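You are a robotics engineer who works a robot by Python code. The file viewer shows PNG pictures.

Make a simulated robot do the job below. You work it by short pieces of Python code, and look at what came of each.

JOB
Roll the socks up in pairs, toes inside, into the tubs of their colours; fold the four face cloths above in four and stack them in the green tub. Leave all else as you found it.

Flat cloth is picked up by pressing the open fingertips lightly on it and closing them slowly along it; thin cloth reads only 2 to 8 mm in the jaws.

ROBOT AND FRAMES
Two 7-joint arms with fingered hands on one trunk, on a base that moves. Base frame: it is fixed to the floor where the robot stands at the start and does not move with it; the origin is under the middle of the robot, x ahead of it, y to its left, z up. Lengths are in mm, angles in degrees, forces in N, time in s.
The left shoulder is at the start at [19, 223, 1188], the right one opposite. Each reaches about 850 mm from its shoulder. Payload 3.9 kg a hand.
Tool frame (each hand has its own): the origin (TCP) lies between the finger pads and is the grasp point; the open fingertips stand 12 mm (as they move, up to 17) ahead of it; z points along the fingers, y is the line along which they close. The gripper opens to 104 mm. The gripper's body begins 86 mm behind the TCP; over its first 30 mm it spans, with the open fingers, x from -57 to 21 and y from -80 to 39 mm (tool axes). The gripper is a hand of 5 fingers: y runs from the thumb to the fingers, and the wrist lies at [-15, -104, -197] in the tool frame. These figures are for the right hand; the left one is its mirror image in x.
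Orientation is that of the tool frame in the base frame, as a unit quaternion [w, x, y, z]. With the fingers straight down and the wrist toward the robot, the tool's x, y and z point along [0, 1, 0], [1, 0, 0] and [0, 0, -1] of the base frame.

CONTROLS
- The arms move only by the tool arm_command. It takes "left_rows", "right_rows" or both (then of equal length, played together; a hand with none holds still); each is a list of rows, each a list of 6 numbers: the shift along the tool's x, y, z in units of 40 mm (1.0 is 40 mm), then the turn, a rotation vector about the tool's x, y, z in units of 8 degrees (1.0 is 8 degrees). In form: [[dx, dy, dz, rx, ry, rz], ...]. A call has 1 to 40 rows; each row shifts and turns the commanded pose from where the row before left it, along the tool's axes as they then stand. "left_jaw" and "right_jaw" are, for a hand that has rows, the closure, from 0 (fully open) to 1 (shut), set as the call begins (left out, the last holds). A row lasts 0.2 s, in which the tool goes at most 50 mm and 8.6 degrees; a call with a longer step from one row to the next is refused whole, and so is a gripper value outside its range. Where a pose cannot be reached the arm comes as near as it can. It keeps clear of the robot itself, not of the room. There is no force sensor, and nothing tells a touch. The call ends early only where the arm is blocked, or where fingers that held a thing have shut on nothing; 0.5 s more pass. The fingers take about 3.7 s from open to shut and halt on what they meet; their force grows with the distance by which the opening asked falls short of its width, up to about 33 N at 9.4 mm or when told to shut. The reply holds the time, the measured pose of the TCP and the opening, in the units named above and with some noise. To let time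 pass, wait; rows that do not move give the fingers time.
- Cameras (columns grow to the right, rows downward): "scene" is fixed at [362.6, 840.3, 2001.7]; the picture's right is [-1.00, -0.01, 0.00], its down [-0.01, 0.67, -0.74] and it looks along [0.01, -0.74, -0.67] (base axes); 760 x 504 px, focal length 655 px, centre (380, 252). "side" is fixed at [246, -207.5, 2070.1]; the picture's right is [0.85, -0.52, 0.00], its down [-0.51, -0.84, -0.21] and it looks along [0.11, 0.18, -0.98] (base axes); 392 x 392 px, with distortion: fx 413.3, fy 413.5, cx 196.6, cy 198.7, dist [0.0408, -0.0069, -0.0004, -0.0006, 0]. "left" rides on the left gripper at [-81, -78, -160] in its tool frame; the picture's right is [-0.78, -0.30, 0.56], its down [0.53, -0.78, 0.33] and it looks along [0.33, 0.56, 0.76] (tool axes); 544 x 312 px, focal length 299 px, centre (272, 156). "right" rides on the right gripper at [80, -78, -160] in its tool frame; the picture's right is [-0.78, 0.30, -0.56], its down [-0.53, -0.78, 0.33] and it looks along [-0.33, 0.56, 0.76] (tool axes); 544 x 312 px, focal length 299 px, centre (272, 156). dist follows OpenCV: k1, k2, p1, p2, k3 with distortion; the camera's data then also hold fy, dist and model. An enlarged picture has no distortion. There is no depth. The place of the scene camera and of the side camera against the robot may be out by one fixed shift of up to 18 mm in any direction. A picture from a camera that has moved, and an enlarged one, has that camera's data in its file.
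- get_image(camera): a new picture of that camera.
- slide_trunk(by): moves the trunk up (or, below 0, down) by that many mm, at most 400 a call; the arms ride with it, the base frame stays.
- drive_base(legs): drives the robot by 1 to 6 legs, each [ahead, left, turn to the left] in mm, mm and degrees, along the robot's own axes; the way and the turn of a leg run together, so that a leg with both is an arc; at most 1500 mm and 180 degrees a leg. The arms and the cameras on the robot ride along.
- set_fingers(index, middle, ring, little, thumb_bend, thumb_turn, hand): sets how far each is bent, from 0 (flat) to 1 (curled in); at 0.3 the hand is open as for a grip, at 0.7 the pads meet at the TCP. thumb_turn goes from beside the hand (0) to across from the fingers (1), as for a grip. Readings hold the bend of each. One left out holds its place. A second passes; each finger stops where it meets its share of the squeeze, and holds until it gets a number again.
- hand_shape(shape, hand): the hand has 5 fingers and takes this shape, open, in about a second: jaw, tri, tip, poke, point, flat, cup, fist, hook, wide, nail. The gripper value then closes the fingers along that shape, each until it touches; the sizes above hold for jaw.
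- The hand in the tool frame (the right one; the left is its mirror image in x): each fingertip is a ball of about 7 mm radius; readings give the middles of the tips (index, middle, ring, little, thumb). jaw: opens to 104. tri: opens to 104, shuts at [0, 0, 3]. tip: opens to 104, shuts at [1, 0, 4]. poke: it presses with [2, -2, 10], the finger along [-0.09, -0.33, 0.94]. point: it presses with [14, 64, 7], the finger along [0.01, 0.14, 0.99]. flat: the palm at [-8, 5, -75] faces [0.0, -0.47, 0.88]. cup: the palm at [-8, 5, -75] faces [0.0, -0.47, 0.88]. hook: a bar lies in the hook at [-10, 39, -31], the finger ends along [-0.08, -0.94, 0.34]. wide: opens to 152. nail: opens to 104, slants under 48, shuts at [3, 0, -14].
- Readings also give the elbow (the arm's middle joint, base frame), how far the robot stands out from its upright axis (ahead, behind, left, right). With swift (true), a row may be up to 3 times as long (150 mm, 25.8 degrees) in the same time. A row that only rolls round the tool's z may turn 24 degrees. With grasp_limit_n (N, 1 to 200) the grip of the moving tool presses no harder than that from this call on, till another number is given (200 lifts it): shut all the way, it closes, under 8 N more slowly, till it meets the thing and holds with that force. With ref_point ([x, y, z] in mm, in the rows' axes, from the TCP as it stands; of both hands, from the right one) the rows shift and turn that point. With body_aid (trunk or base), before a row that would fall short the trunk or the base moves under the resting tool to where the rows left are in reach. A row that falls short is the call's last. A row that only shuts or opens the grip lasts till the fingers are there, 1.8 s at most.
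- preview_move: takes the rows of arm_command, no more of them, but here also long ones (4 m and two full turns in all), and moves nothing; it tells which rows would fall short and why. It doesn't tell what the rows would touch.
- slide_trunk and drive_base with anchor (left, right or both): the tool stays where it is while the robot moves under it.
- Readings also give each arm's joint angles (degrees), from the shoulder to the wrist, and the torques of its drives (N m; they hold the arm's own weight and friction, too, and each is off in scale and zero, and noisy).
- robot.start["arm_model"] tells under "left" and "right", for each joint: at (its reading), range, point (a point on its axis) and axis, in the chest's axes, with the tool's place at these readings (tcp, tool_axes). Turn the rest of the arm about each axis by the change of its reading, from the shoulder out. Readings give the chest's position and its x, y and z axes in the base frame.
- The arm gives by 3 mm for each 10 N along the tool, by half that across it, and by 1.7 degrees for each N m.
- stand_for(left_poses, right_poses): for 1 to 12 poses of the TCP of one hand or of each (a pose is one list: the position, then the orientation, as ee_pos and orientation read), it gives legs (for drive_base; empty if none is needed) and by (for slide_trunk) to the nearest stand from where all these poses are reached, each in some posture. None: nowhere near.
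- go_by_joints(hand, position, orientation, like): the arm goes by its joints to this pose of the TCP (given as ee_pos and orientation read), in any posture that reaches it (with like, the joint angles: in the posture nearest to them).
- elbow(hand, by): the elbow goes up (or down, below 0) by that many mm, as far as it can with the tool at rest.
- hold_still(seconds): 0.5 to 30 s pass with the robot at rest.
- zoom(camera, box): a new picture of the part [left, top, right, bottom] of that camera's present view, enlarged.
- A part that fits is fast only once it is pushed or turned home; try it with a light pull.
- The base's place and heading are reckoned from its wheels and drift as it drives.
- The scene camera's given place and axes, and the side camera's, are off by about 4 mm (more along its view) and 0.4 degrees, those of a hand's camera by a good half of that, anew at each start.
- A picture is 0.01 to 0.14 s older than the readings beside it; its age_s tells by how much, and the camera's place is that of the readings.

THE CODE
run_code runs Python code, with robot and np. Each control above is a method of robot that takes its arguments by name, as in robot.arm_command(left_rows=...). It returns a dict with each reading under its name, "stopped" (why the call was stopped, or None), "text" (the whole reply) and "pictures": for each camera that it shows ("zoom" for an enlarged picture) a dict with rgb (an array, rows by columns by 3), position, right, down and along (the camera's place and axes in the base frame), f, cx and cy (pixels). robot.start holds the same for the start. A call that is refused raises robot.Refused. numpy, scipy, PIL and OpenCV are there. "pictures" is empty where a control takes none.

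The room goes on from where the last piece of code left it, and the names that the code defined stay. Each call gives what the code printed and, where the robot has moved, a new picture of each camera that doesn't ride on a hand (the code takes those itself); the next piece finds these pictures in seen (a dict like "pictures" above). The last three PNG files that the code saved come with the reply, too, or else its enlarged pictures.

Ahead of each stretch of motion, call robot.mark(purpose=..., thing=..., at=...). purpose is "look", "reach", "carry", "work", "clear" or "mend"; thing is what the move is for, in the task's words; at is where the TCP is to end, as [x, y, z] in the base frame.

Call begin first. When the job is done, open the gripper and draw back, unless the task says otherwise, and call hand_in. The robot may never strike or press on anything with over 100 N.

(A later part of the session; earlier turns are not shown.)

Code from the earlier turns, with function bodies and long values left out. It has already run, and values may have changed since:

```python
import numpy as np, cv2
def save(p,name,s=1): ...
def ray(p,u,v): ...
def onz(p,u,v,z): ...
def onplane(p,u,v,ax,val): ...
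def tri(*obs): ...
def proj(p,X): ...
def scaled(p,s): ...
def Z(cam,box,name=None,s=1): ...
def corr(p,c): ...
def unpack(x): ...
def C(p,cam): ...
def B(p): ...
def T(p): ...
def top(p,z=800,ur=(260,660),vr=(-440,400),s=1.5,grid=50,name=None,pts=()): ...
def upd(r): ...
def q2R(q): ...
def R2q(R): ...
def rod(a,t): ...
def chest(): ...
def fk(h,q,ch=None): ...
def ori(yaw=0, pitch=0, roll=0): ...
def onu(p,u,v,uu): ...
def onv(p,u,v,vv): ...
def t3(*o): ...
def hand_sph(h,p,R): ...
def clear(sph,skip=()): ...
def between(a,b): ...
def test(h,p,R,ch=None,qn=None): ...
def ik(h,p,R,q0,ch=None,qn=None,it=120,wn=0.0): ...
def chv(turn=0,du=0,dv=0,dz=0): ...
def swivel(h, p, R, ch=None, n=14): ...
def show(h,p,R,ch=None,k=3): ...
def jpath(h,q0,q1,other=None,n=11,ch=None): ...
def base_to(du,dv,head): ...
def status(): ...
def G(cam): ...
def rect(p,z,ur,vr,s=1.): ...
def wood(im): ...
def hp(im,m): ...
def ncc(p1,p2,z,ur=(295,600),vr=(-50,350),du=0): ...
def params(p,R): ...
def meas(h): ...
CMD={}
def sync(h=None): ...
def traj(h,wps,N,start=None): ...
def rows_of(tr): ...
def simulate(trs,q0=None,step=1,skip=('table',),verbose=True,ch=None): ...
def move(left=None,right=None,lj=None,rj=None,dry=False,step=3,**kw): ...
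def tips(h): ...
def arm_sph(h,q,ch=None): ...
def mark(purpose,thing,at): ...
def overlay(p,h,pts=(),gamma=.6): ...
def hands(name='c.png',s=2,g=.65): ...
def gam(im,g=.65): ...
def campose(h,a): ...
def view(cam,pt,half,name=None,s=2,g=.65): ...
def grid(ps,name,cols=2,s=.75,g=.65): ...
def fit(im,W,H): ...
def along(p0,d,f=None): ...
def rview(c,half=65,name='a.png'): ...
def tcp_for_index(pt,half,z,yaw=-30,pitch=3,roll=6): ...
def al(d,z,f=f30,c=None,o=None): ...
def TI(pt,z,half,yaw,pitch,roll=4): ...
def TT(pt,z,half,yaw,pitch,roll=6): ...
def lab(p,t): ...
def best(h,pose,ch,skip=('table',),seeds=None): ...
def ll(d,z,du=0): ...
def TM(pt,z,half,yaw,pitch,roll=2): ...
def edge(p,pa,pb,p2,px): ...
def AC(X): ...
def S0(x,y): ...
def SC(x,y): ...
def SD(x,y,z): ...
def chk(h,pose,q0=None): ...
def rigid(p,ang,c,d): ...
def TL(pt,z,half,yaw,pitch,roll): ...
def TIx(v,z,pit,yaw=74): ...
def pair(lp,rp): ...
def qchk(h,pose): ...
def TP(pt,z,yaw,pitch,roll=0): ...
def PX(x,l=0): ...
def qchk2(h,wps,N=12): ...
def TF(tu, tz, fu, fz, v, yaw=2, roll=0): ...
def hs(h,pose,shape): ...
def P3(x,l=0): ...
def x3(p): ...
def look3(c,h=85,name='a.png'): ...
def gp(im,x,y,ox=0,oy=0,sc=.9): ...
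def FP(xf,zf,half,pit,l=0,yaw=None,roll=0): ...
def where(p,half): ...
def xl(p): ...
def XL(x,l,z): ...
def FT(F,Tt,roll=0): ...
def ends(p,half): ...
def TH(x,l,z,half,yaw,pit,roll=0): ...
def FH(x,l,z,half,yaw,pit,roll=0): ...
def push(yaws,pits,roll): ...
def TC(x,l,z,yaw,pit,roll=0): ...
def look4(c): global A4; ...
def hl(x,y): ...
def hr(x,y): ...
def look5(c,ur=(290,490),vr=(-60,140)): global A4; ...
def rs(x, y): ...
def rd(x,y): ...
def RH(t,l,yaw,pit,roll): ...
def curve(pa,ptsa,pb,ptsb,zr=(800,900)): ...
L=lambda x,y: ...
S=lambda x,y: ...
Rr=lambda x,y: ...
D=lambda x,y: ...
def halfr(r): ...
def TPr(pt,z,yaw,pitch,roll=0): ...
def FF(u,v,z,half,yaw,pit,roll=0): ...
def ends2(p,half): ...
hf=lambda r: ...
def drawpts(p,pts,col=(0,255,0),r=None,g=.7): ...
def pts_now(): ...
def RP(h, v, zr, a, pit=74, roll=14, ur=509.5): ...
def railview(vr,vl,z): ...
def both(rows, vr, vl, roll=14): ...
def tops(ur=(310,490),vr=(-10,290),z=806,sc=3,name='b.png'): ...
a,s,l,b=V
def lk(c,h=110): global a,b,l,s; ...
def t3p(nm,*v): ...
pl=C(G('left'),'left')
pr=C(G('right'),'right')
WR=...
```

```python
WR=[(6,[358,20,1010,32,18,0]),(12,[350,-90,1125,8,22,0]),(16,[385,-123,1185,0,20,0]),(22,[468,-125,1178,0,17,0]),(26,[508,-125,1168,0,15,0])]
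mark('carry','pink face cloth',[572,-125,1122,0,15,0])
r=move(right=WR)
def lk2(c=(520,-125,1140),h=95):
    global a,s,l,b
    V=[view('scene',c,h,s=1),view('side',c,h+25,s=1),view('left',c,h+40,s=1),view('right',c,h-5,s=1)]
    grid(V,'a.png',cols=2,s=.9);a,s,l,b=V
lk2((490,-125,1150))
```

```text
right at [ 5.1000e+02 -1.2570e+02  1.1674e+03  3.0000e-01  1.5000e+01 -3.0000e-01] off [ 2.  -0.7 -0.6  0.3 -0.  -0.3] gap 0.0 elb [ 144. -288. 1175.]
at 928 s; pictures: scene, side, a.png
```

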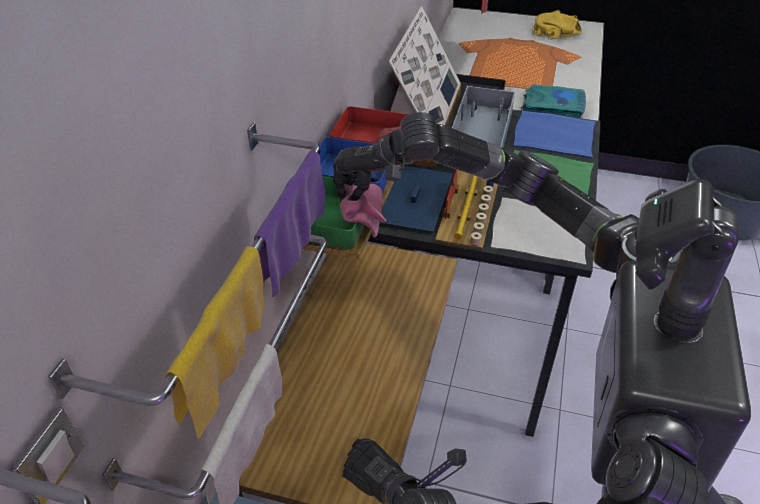

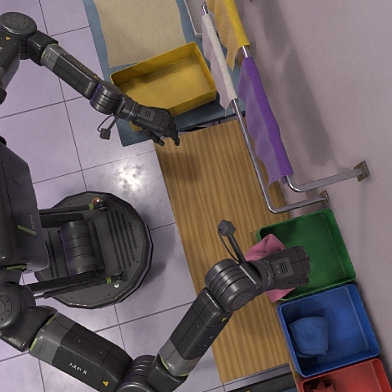

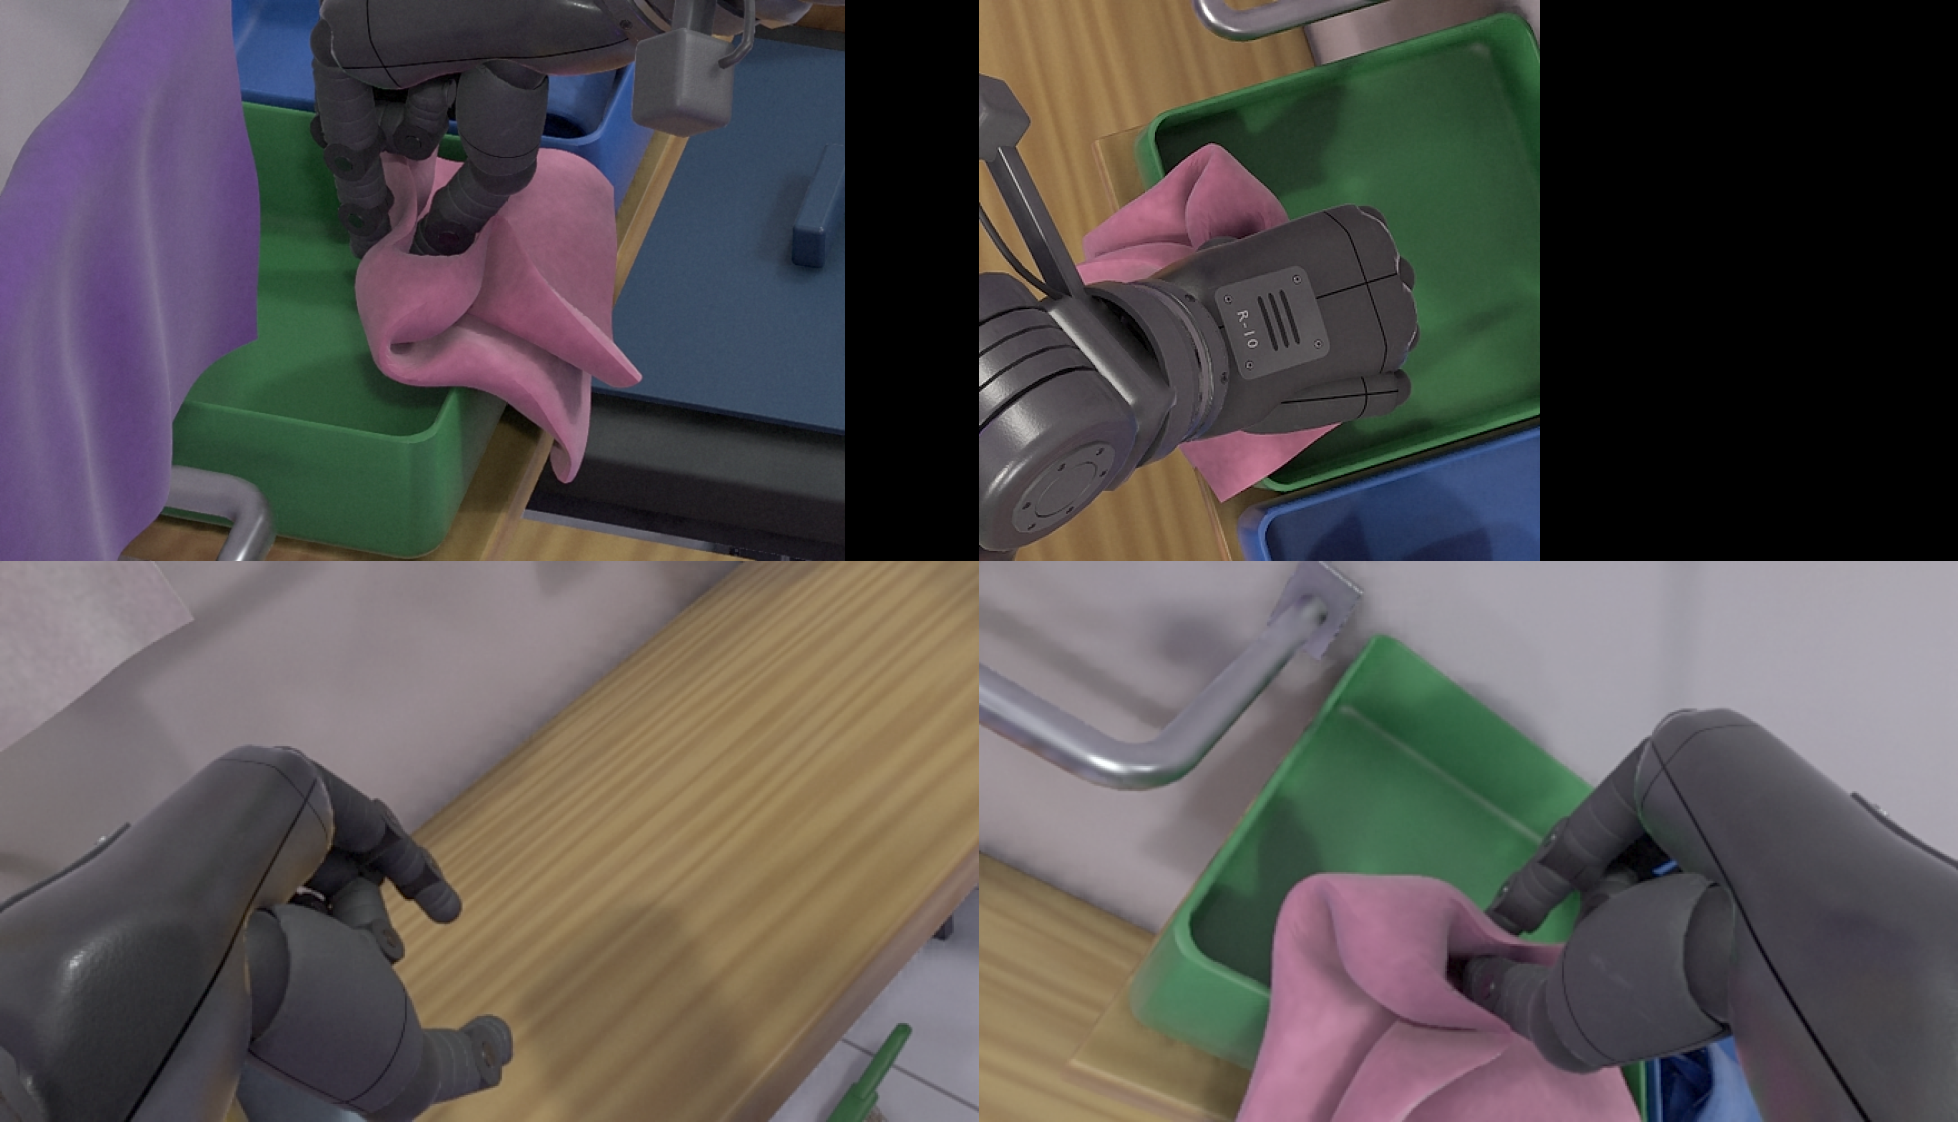

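```python
status();print(CMD)
v1=view('scene',(480,-110,1155),70,name='b.png',s=1.8,g=.6)
v2=view('right',(470,-100,1155),70,name='c.png',s=2.4,g=.6)
v3=view('side',(480,-120,1155),95,name='d.png',s=2.4,g=.6)
```

```text
left tcp [335.6 300.4 900.2] gap 37.0 q [ 33  59 -53 124  26 -33  49] elb [  11.  661. 1039.] [(47, 'tray', 'thm'), (74, 'ltable', 'thm'), (99, 'table', 'thm')]
right tcp [ 510.  -125.7 1167.4] gap 0.0 q [ 86  47 -54  89  54 -79  33] elb [ 144. -288. 1175.] [(21, 'tubs', 'thm'), (73, 'wall', 'fm'), (81, 'shelf', 'thm')]
t 927.4 base [-112.4  165.8] -15.1 chest z 1188.8 stopped None
{'left': array([335., 300., 900., -25.,  25., -12.]), 'right': array([ 508., -125., 1168.,    0.,   15.,    0.])}
at 928 s; pictures: b.png, c.png, d.png
```

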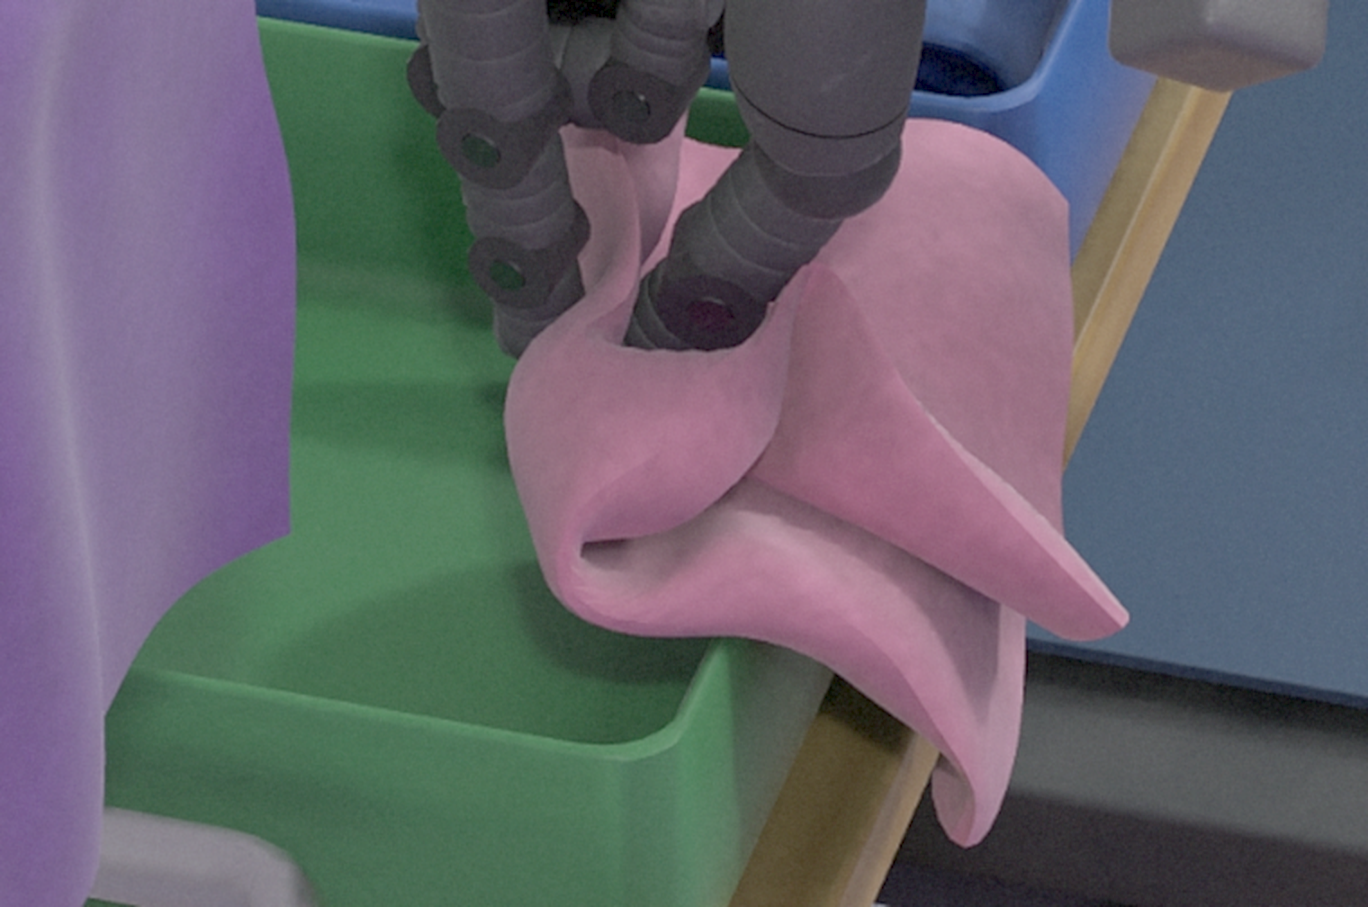

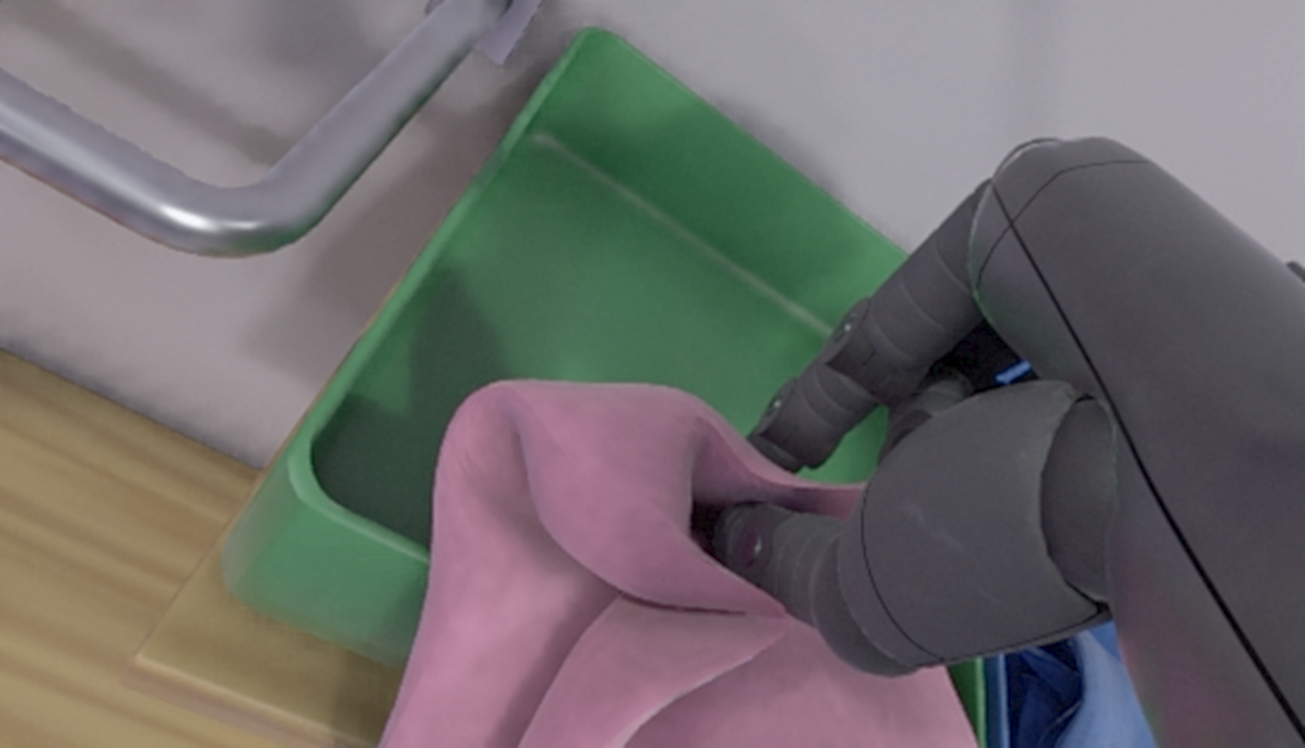

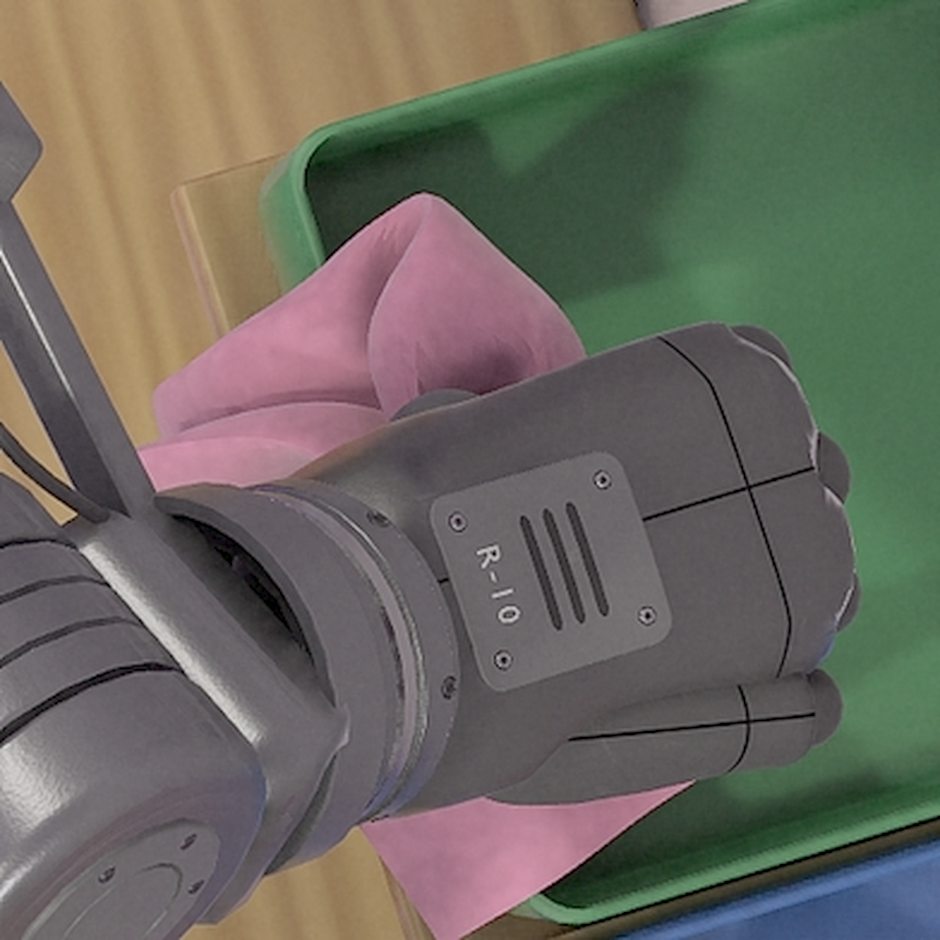

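```python
WR=[(4,[545,-124,1150,0,10,0]),(8,[572,-124,1128,0,6,0]),(10,[575,-124,1123,0,5,0])]
simulate({'right':traj('right',WR,10)},step=5,skip=('table','tubs'))
print(robot.preview_move(right_rows=rows_of(traj('right',WR,10)))['text'][:40])
r=move(right=WR)
print(np.round(tips('right')[[0,4]],1))
lk2((535,-125,1120),85)
```

```text
0 r [ 85  48 -53  90  54 -79  33] e0 [(75, 'wall', 'fm'), (81, 'shelf', 'thm')] | (448, 'kn', 'cam')
 5 r [ 88  39 -56  72  55 -78  26] e0 [(25, 'wall', 'fm'), (47, 'upcloth', 'cam')] | (432, 'cam', 'up')
10 r [ 89  34 -57  61  56 -76  21] e0 [(0, 'wall', 'fm'), (28, 'upcloth', 'cam')] | (422, 'cam', 'up')
every row is in reach
right fingertips a
right at [ 5.7620e+02 -1.2480e+02  1.1227e+03  1.0000e-01  5.1000e+00 -1.0000e-01] off [ 1.2 -0.8 -0.3  0.1  0.1 -0.1] gap 0.0 elb [ 192. -226. 1184.]
[[ 576.1 -123.6 1119.9]
 [ 561.5 -125.7 1118.6]]
at 931 s; pictures: scene, side, a.png
```

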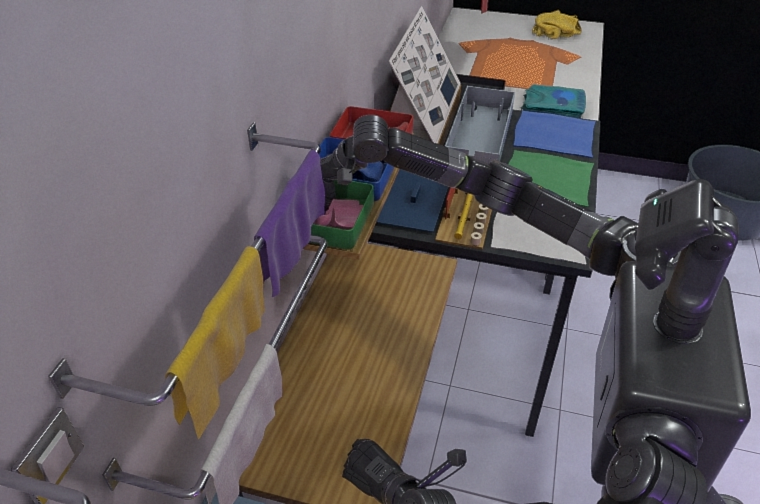

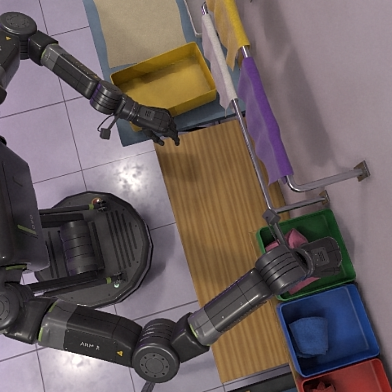

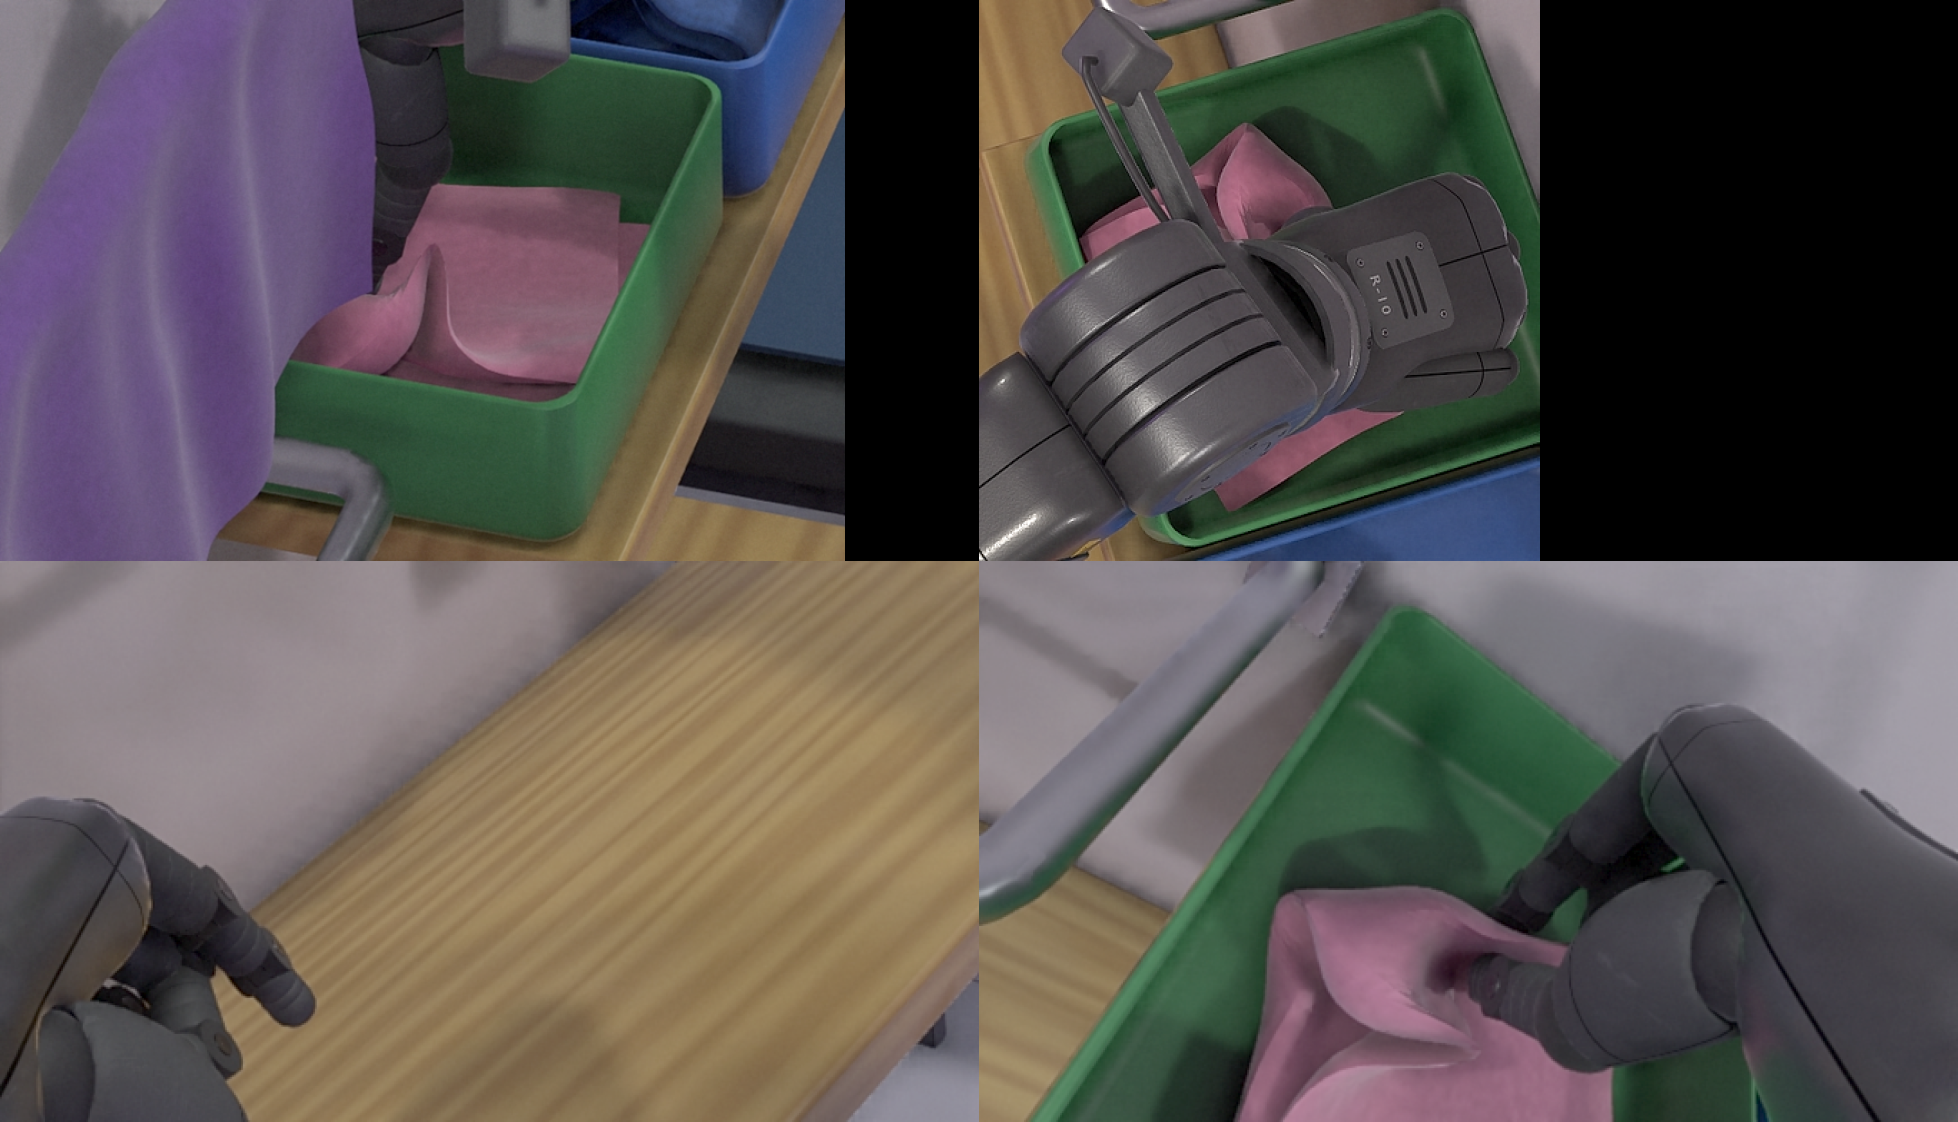

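```python
WR=[(3,[573,-124,1126,0,9,0]),(6,[573,-124,1150,0,15,0]),(10,[552,-124,1192,0,20,4])]
mark('clear','pink face cloth',WR[-1][1])
r=move(right=WR,rj=0.72)
lk2((535,-125,1120),85)
```

```text
right at [ 553.8 -125.5 1191.     0.    19.9    3.7] off [ 1.8 -1.5 -1.   0.  -0.1 -0.3] gap 30.0 elb [ 159. -272. 1180.]
at 933 s; pictures: scene, side, a.png
```

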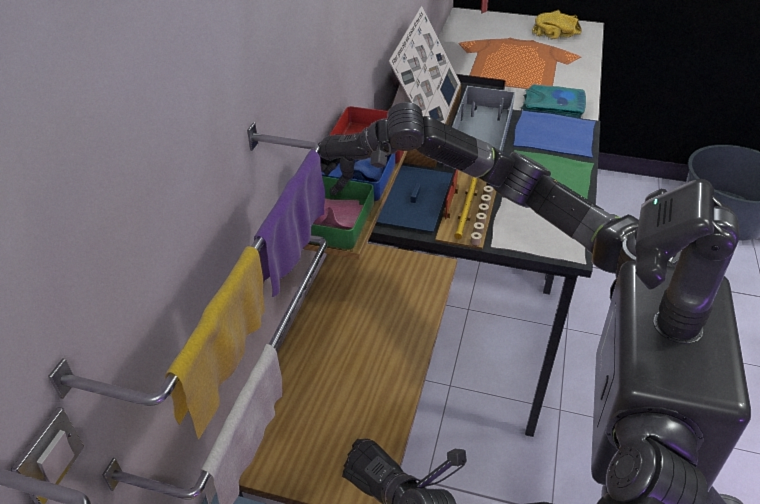

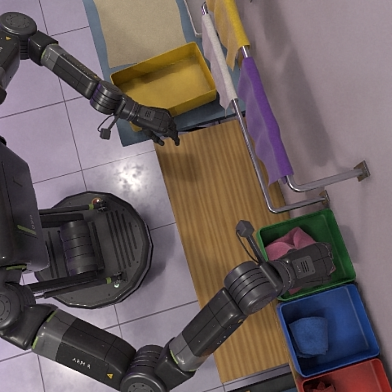

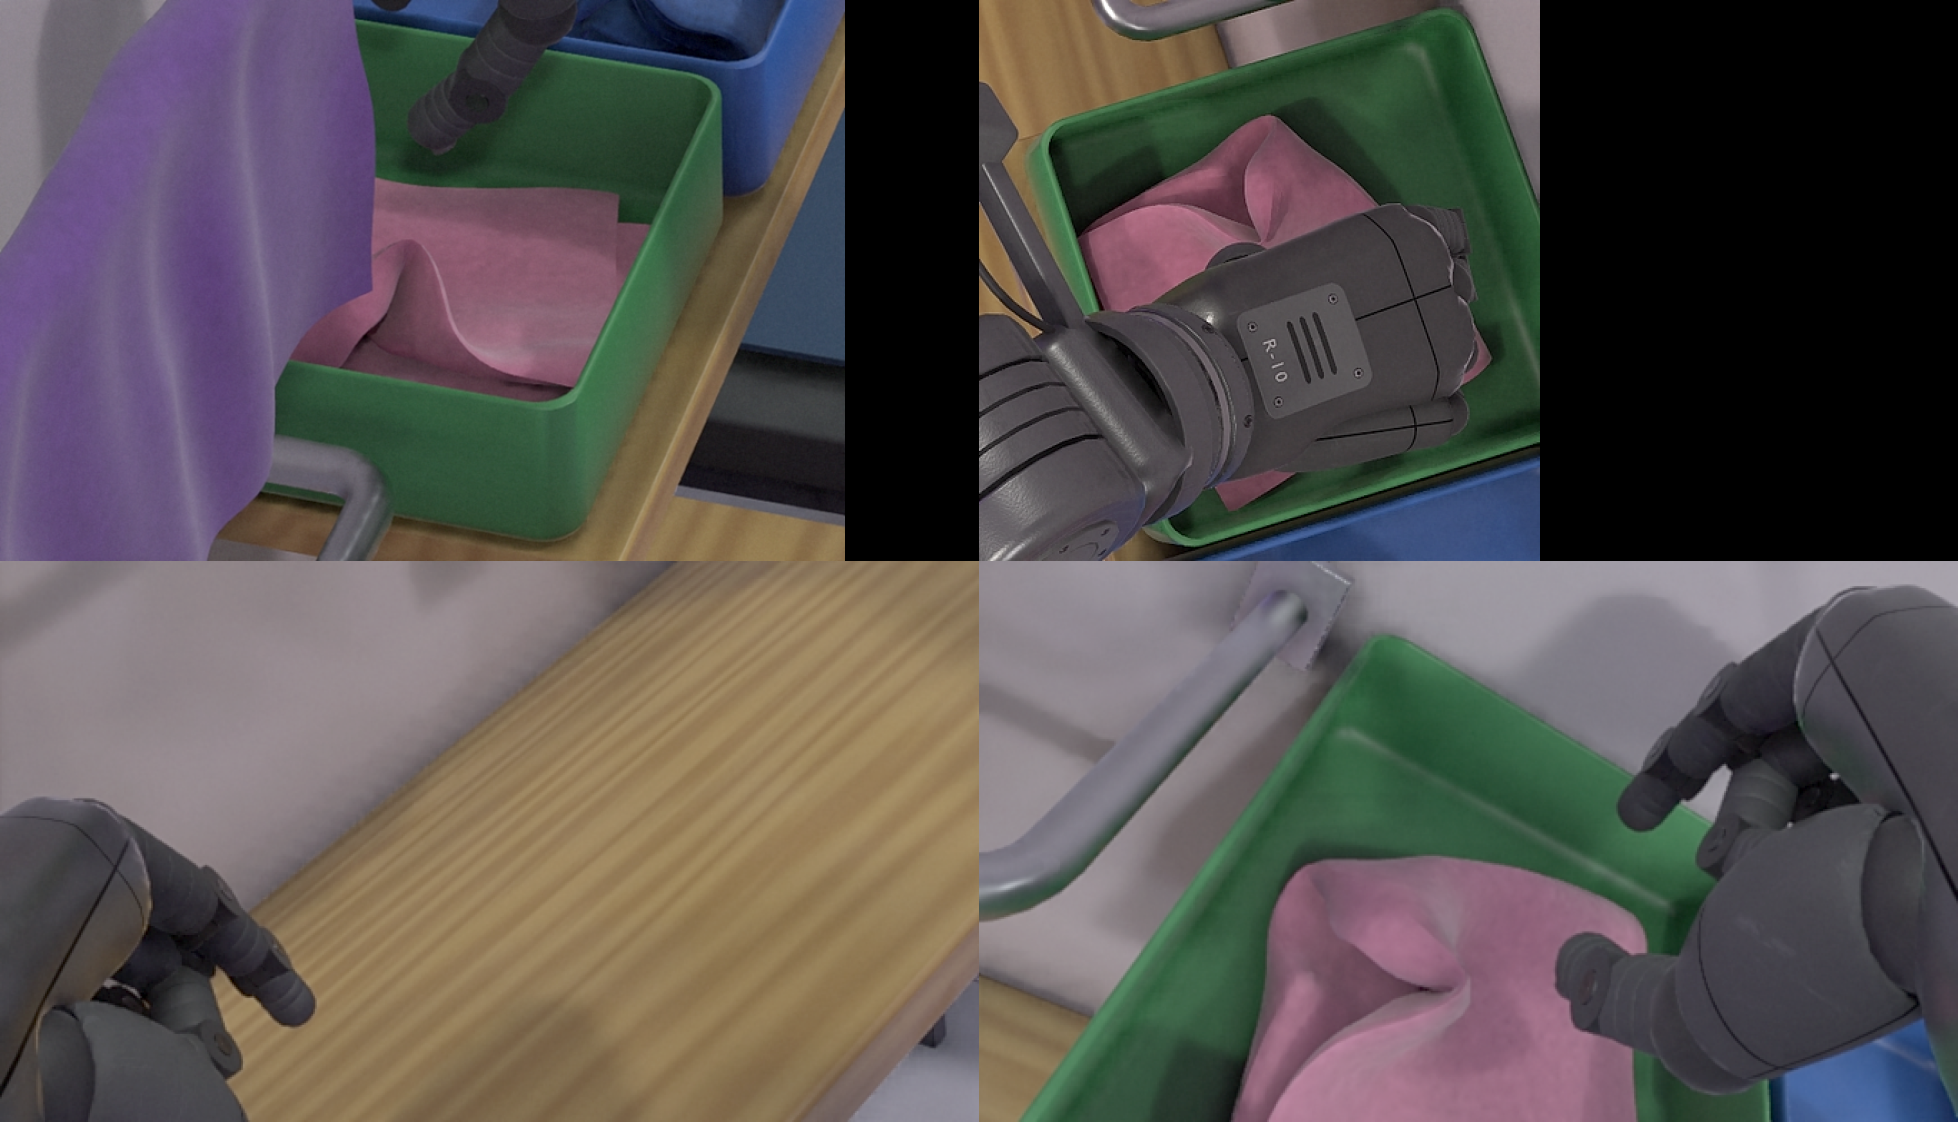

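```python
t3p('corner C',D(1270,117),Rr(1305,865))
t3p('pleat top',S(410,241),D(1266,243),Rr(1468,985))
t3p('O1/O2 top corner',S(617,193),D(1230,510))
t3p('F2/O1 corner',D(1491,358),Rr(1640,925))
print('F2 mid',[T(onz(*Rr(1440,857),z)).round() for z in (1112,1122)],[T(onz(*D(1385,208),z)).round() for z in (1112,1122)])
print('F1 ends',T(onz(*D(1080,235),1112)).round(),T(onz(*S(575,386),1115)).round())
t3p('rim NL',S(565,403),D(1050,130));t3p('rim BL',D(1462,14),Rr(1378,636));t3p('rim NR',S(712,82),D(1172,535))
v2=view('right',(535,-115,1120),72,name='c.png',s=2.6,g=.6)
v3=view('side',(535,-110,1120),75,name='d.png',s=2.4,g=.6)
```

```text
corner C [ 557.  -62. 1128.] [1.6, 1.6]
pleat top [ 534. -111. 1148.] [0.3, 0.4, 0.3]
O1/O2 top corner [ 499. -205. 1103.] [0.6, 0.6]
F2/O1 corner [ 611. -179. 1115.] [2.3, 2.3]
F2 mid [array([ 596.,  -98., 1112.]), array([ 588.,  -96., 1122.])] [array([ 594., -110., 1112.]), array([ 590., -110., 1122.])]
F1 ends [ 474.  -87. 1112.] [ 479.  -97. 1115.]
rim NL [ 467.  -47. 1152.] [1.2, 1.2]
rim BL [ 636.  -45. 1149.] [2.7, 2.7]
rim NR [ 466. -203. 1153.] [1.3, 1.3]
at 933 s; pictures: c.png, d.png
```

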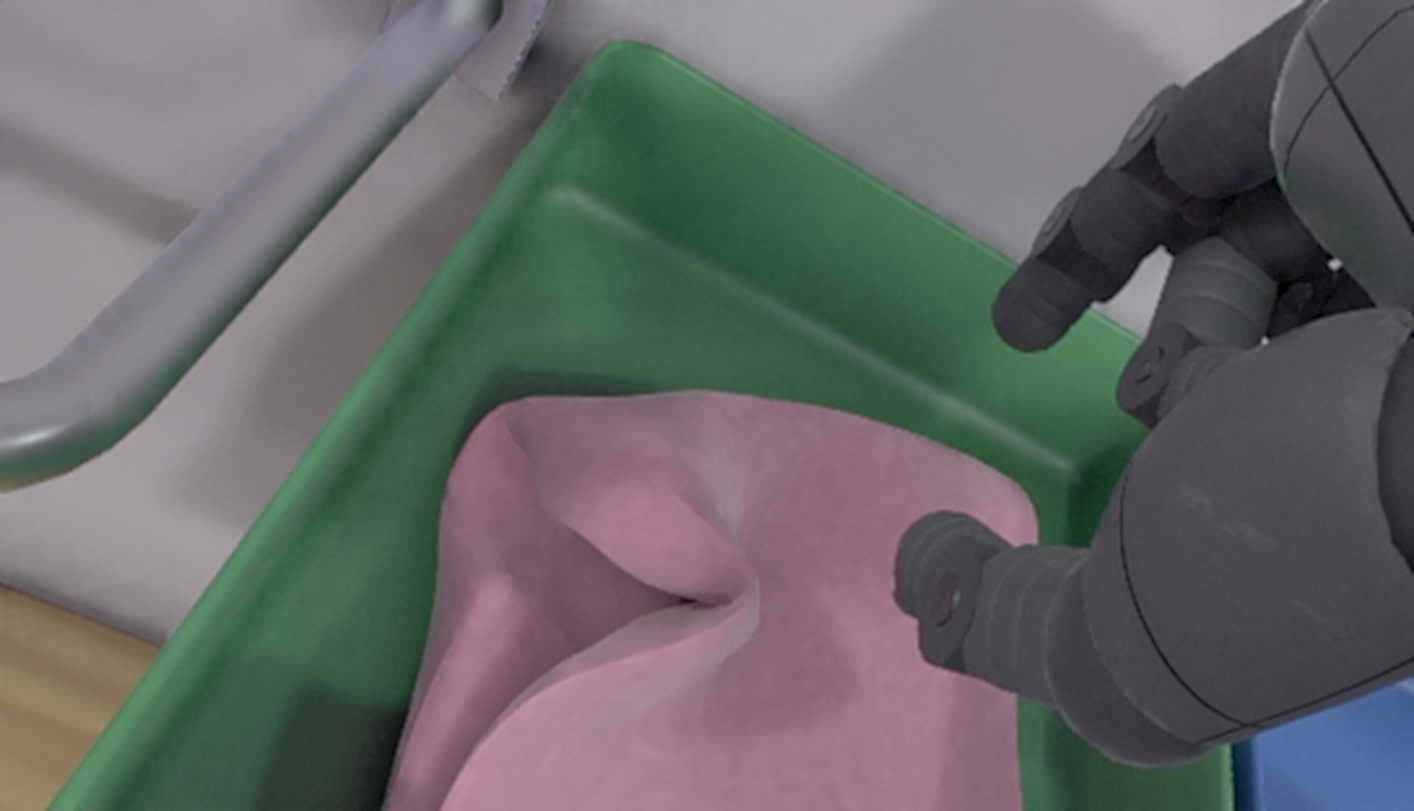

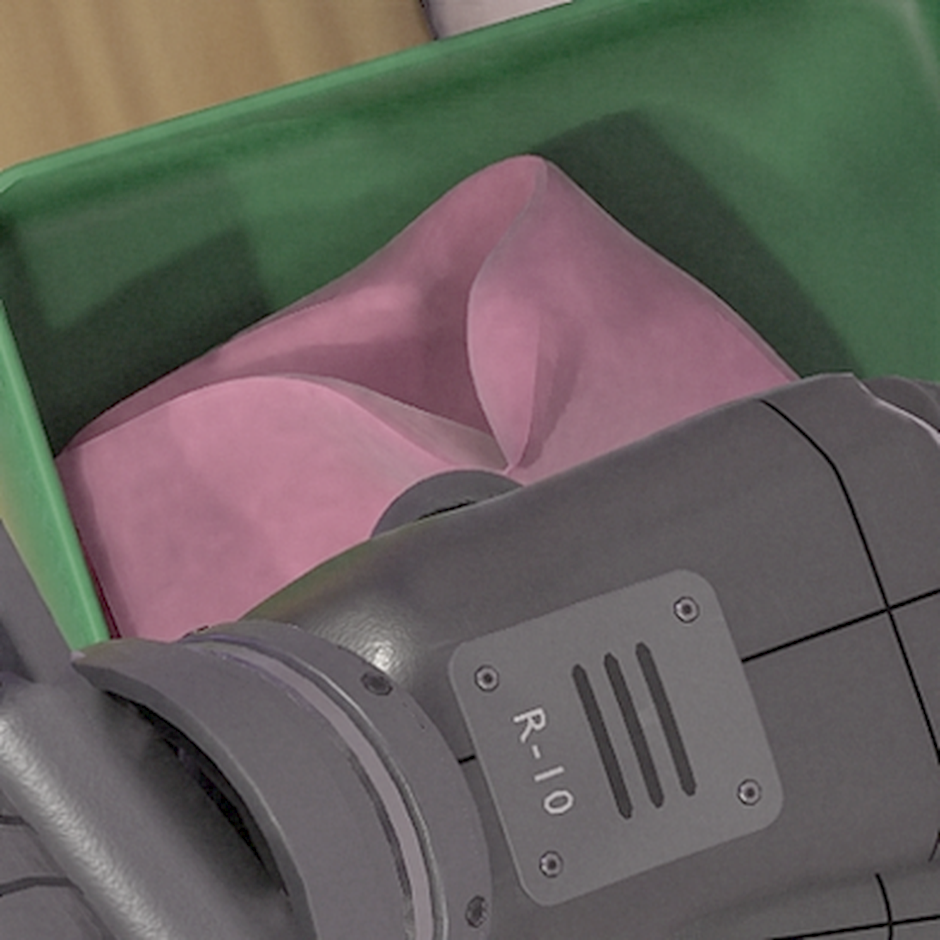

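```python
WR=[(4,[535,-92,1170,7,7,6]),(8,[532,-89,1126,10,1,5]),(10,[532,-89,1118,10,1,5])]
simulate({'right':traj('right',WR,10)},step=5,skip=('table','tubs'))
print(robot.preview_move(right_rows=rows_of(traj('right',WR,10)))['text'][:40])
mark('mend','pink face cloth',WR[-1][1])
r=move(right=WR)
print(np.round(tips('right')[[0,4]],1))
lk2((535,-110,1120),80)
```

```text
0 r [ 87  44 -52  80  54 -71  29] e0 [(35, 'wall', 'fm'), (75, 'uprail', 'cam')] | (442, 'cam', 'up')
 5 r [ 89  38 -53  70  66 -81  19] e0 [(37, 'wall', 'lit'), (59, 'uprail', 'cam')] | (431, 'cam', 'up')
10 r [ 86  37 -55  69  67 -80  17] e0 [(34, 'wall', 'lit'), (43, 'lowrail', 'fm')] | (429, 'cam', 'up')
every row is in reach
right fingertips a
right at [ 5.333e+02 -8.940e+01  1.118e+03  9.800e+00  7.000e-01  5.100e+00] off [ 1.3 -0.4  0.  -0.2 -0.3  0.1] gap 29.5 elb [ 183. -240. 1174.]
[[ 554.2  -85.  1113.7]
 [ 510.3  -92.5 1114.8]]
at 935 s; pictures: scene, side, a.png
```

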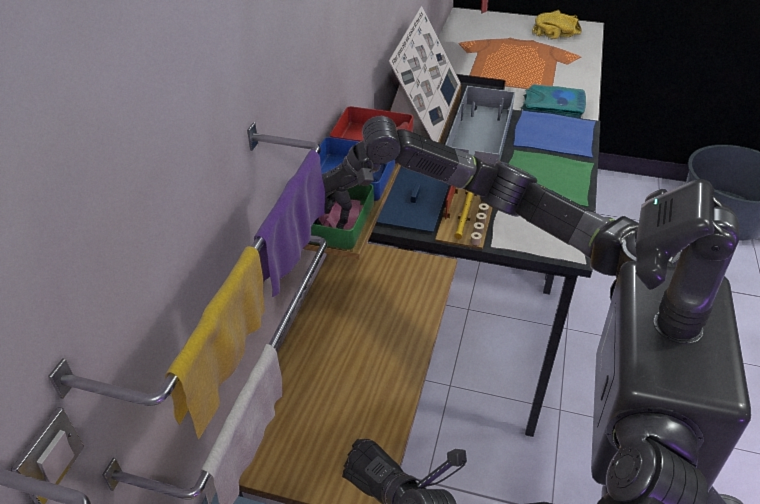

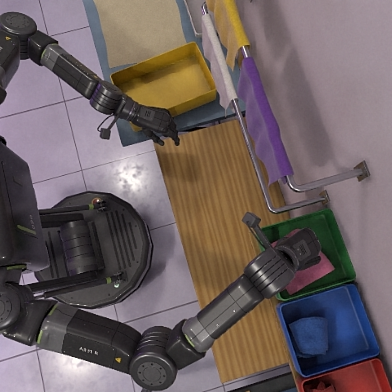

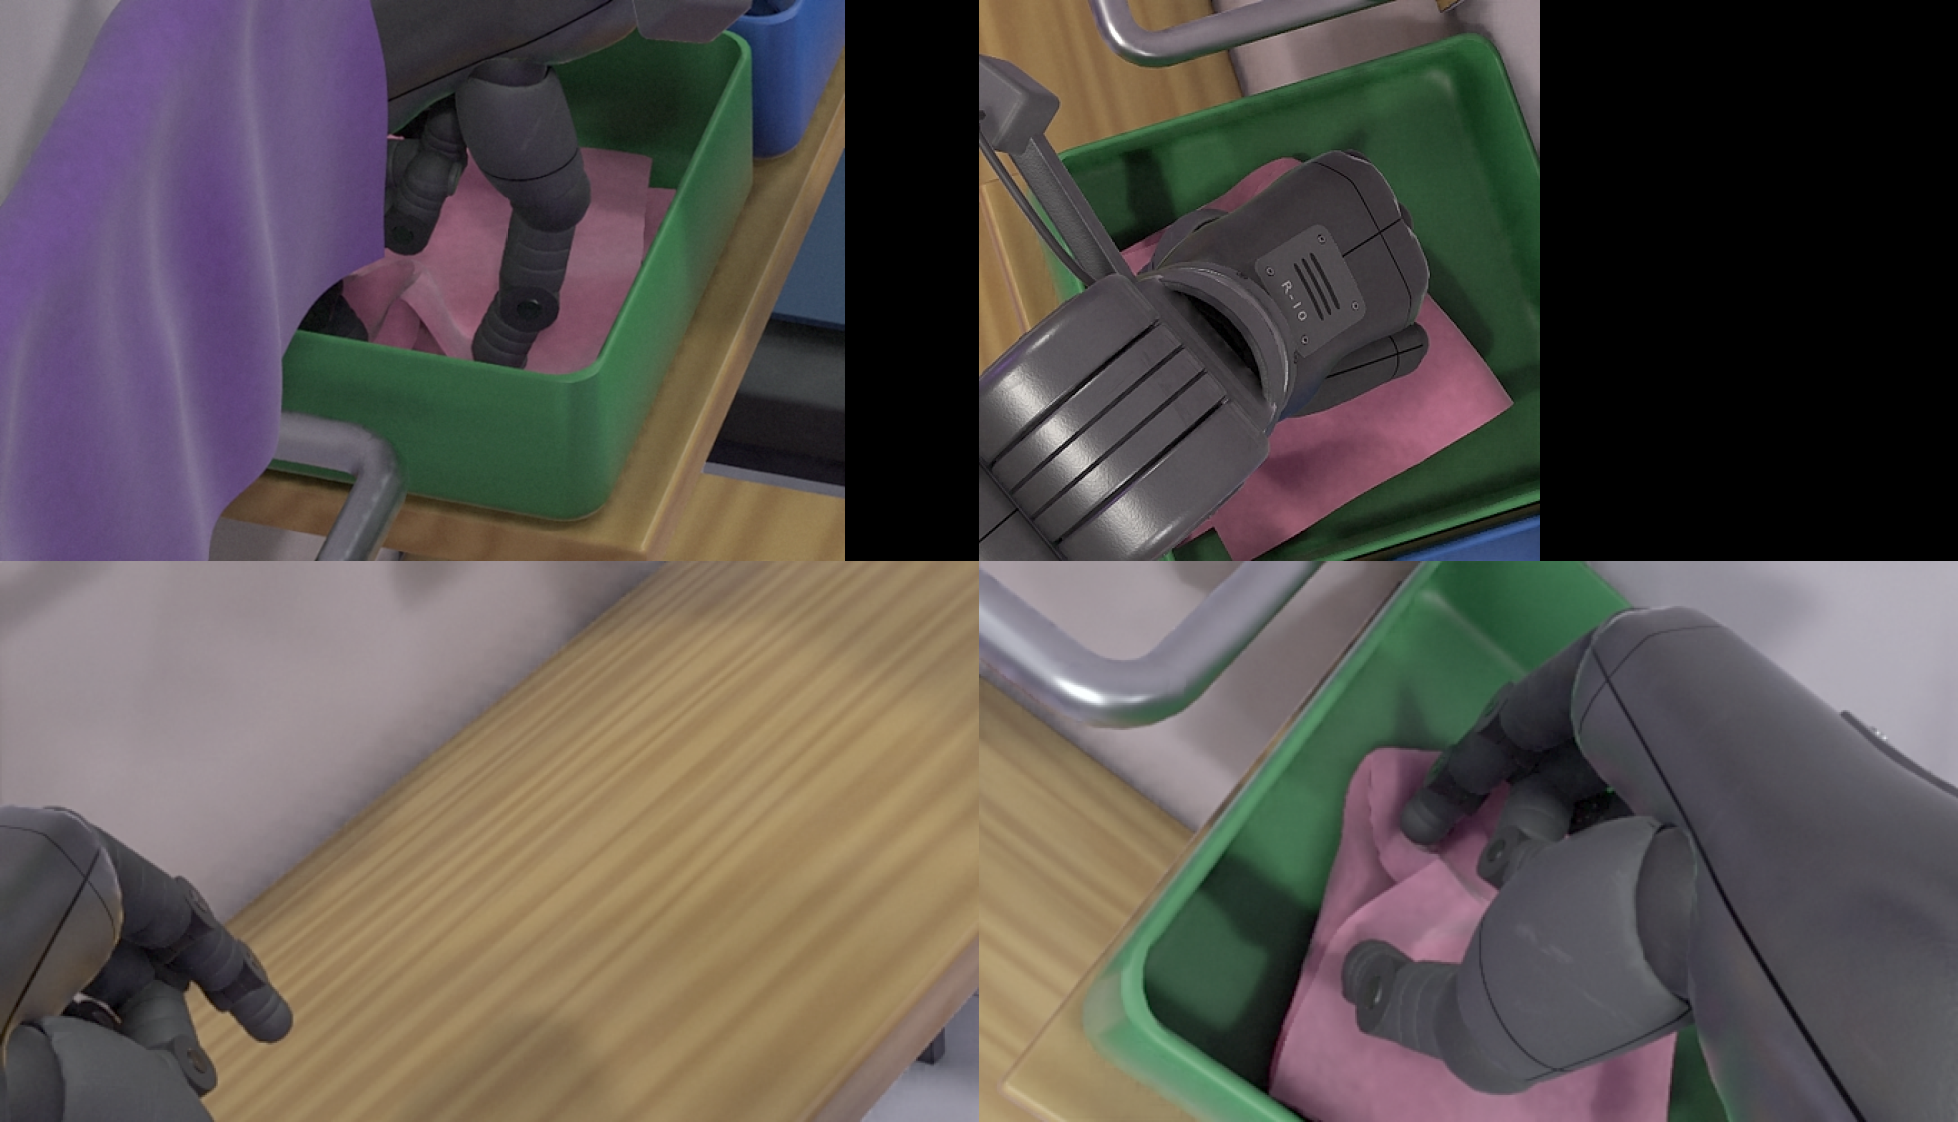

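```python
hf=lambda r:min(41,22+2.8*max(0,r-0.7))
WR=[(r_,TT((510.3+0.4*r_,-92.5),1114.3,hf(r_),10+0.5*r_,1.5,5)) for r_ in (1,4,7,8)]
for r_,p in WR: print(r_,np.round(p,1),ends2(p,hf(r_)))
mark('mend','pink face cloth',WR[-1][1])
r=move(right=WR,rj=0.35)
print(np.round(tips('right')[[0,4]],1))
lk2((545,-110,1120),80)
```

```text
1 [ 533.1  -88.6 1118.1   10.5    1.5    5. ] [array([ 556.,  -84., 1115.]), array([ 511.,  -92., 1114.])]
4 [ 542.4  -86.3 1118.3   12.     1.5    5. ] [array([ 573.,  -80., 1116.]), array([ 512.,  -92., 1114.])]
7 [ 551.6  -83.5 1118.5   13.5    1.5    5. ] [array([ 590.,  -74., 1116.]), array([ 513.,  -92., 1114.])]
8 [ 553.3  -82.9 1118.6   14.     1.5    5. ] [array([ 593.,  -73., 1116.]), array([ 514.,  -92., 1114.])]
right at [ 554.   -83.2 1118.2   13.7    1.2    5. ] off [ 0.7 -0.3 -0.4 -0.3 -0.3  0. ] gap 52.8 elb [ 194. -222. 1180.]
[[ 585.3  -74.8 1115.2]
 [ 519.4  -89.9 1115. ]]
at 938 s; pictures: scene, side, a.png
```

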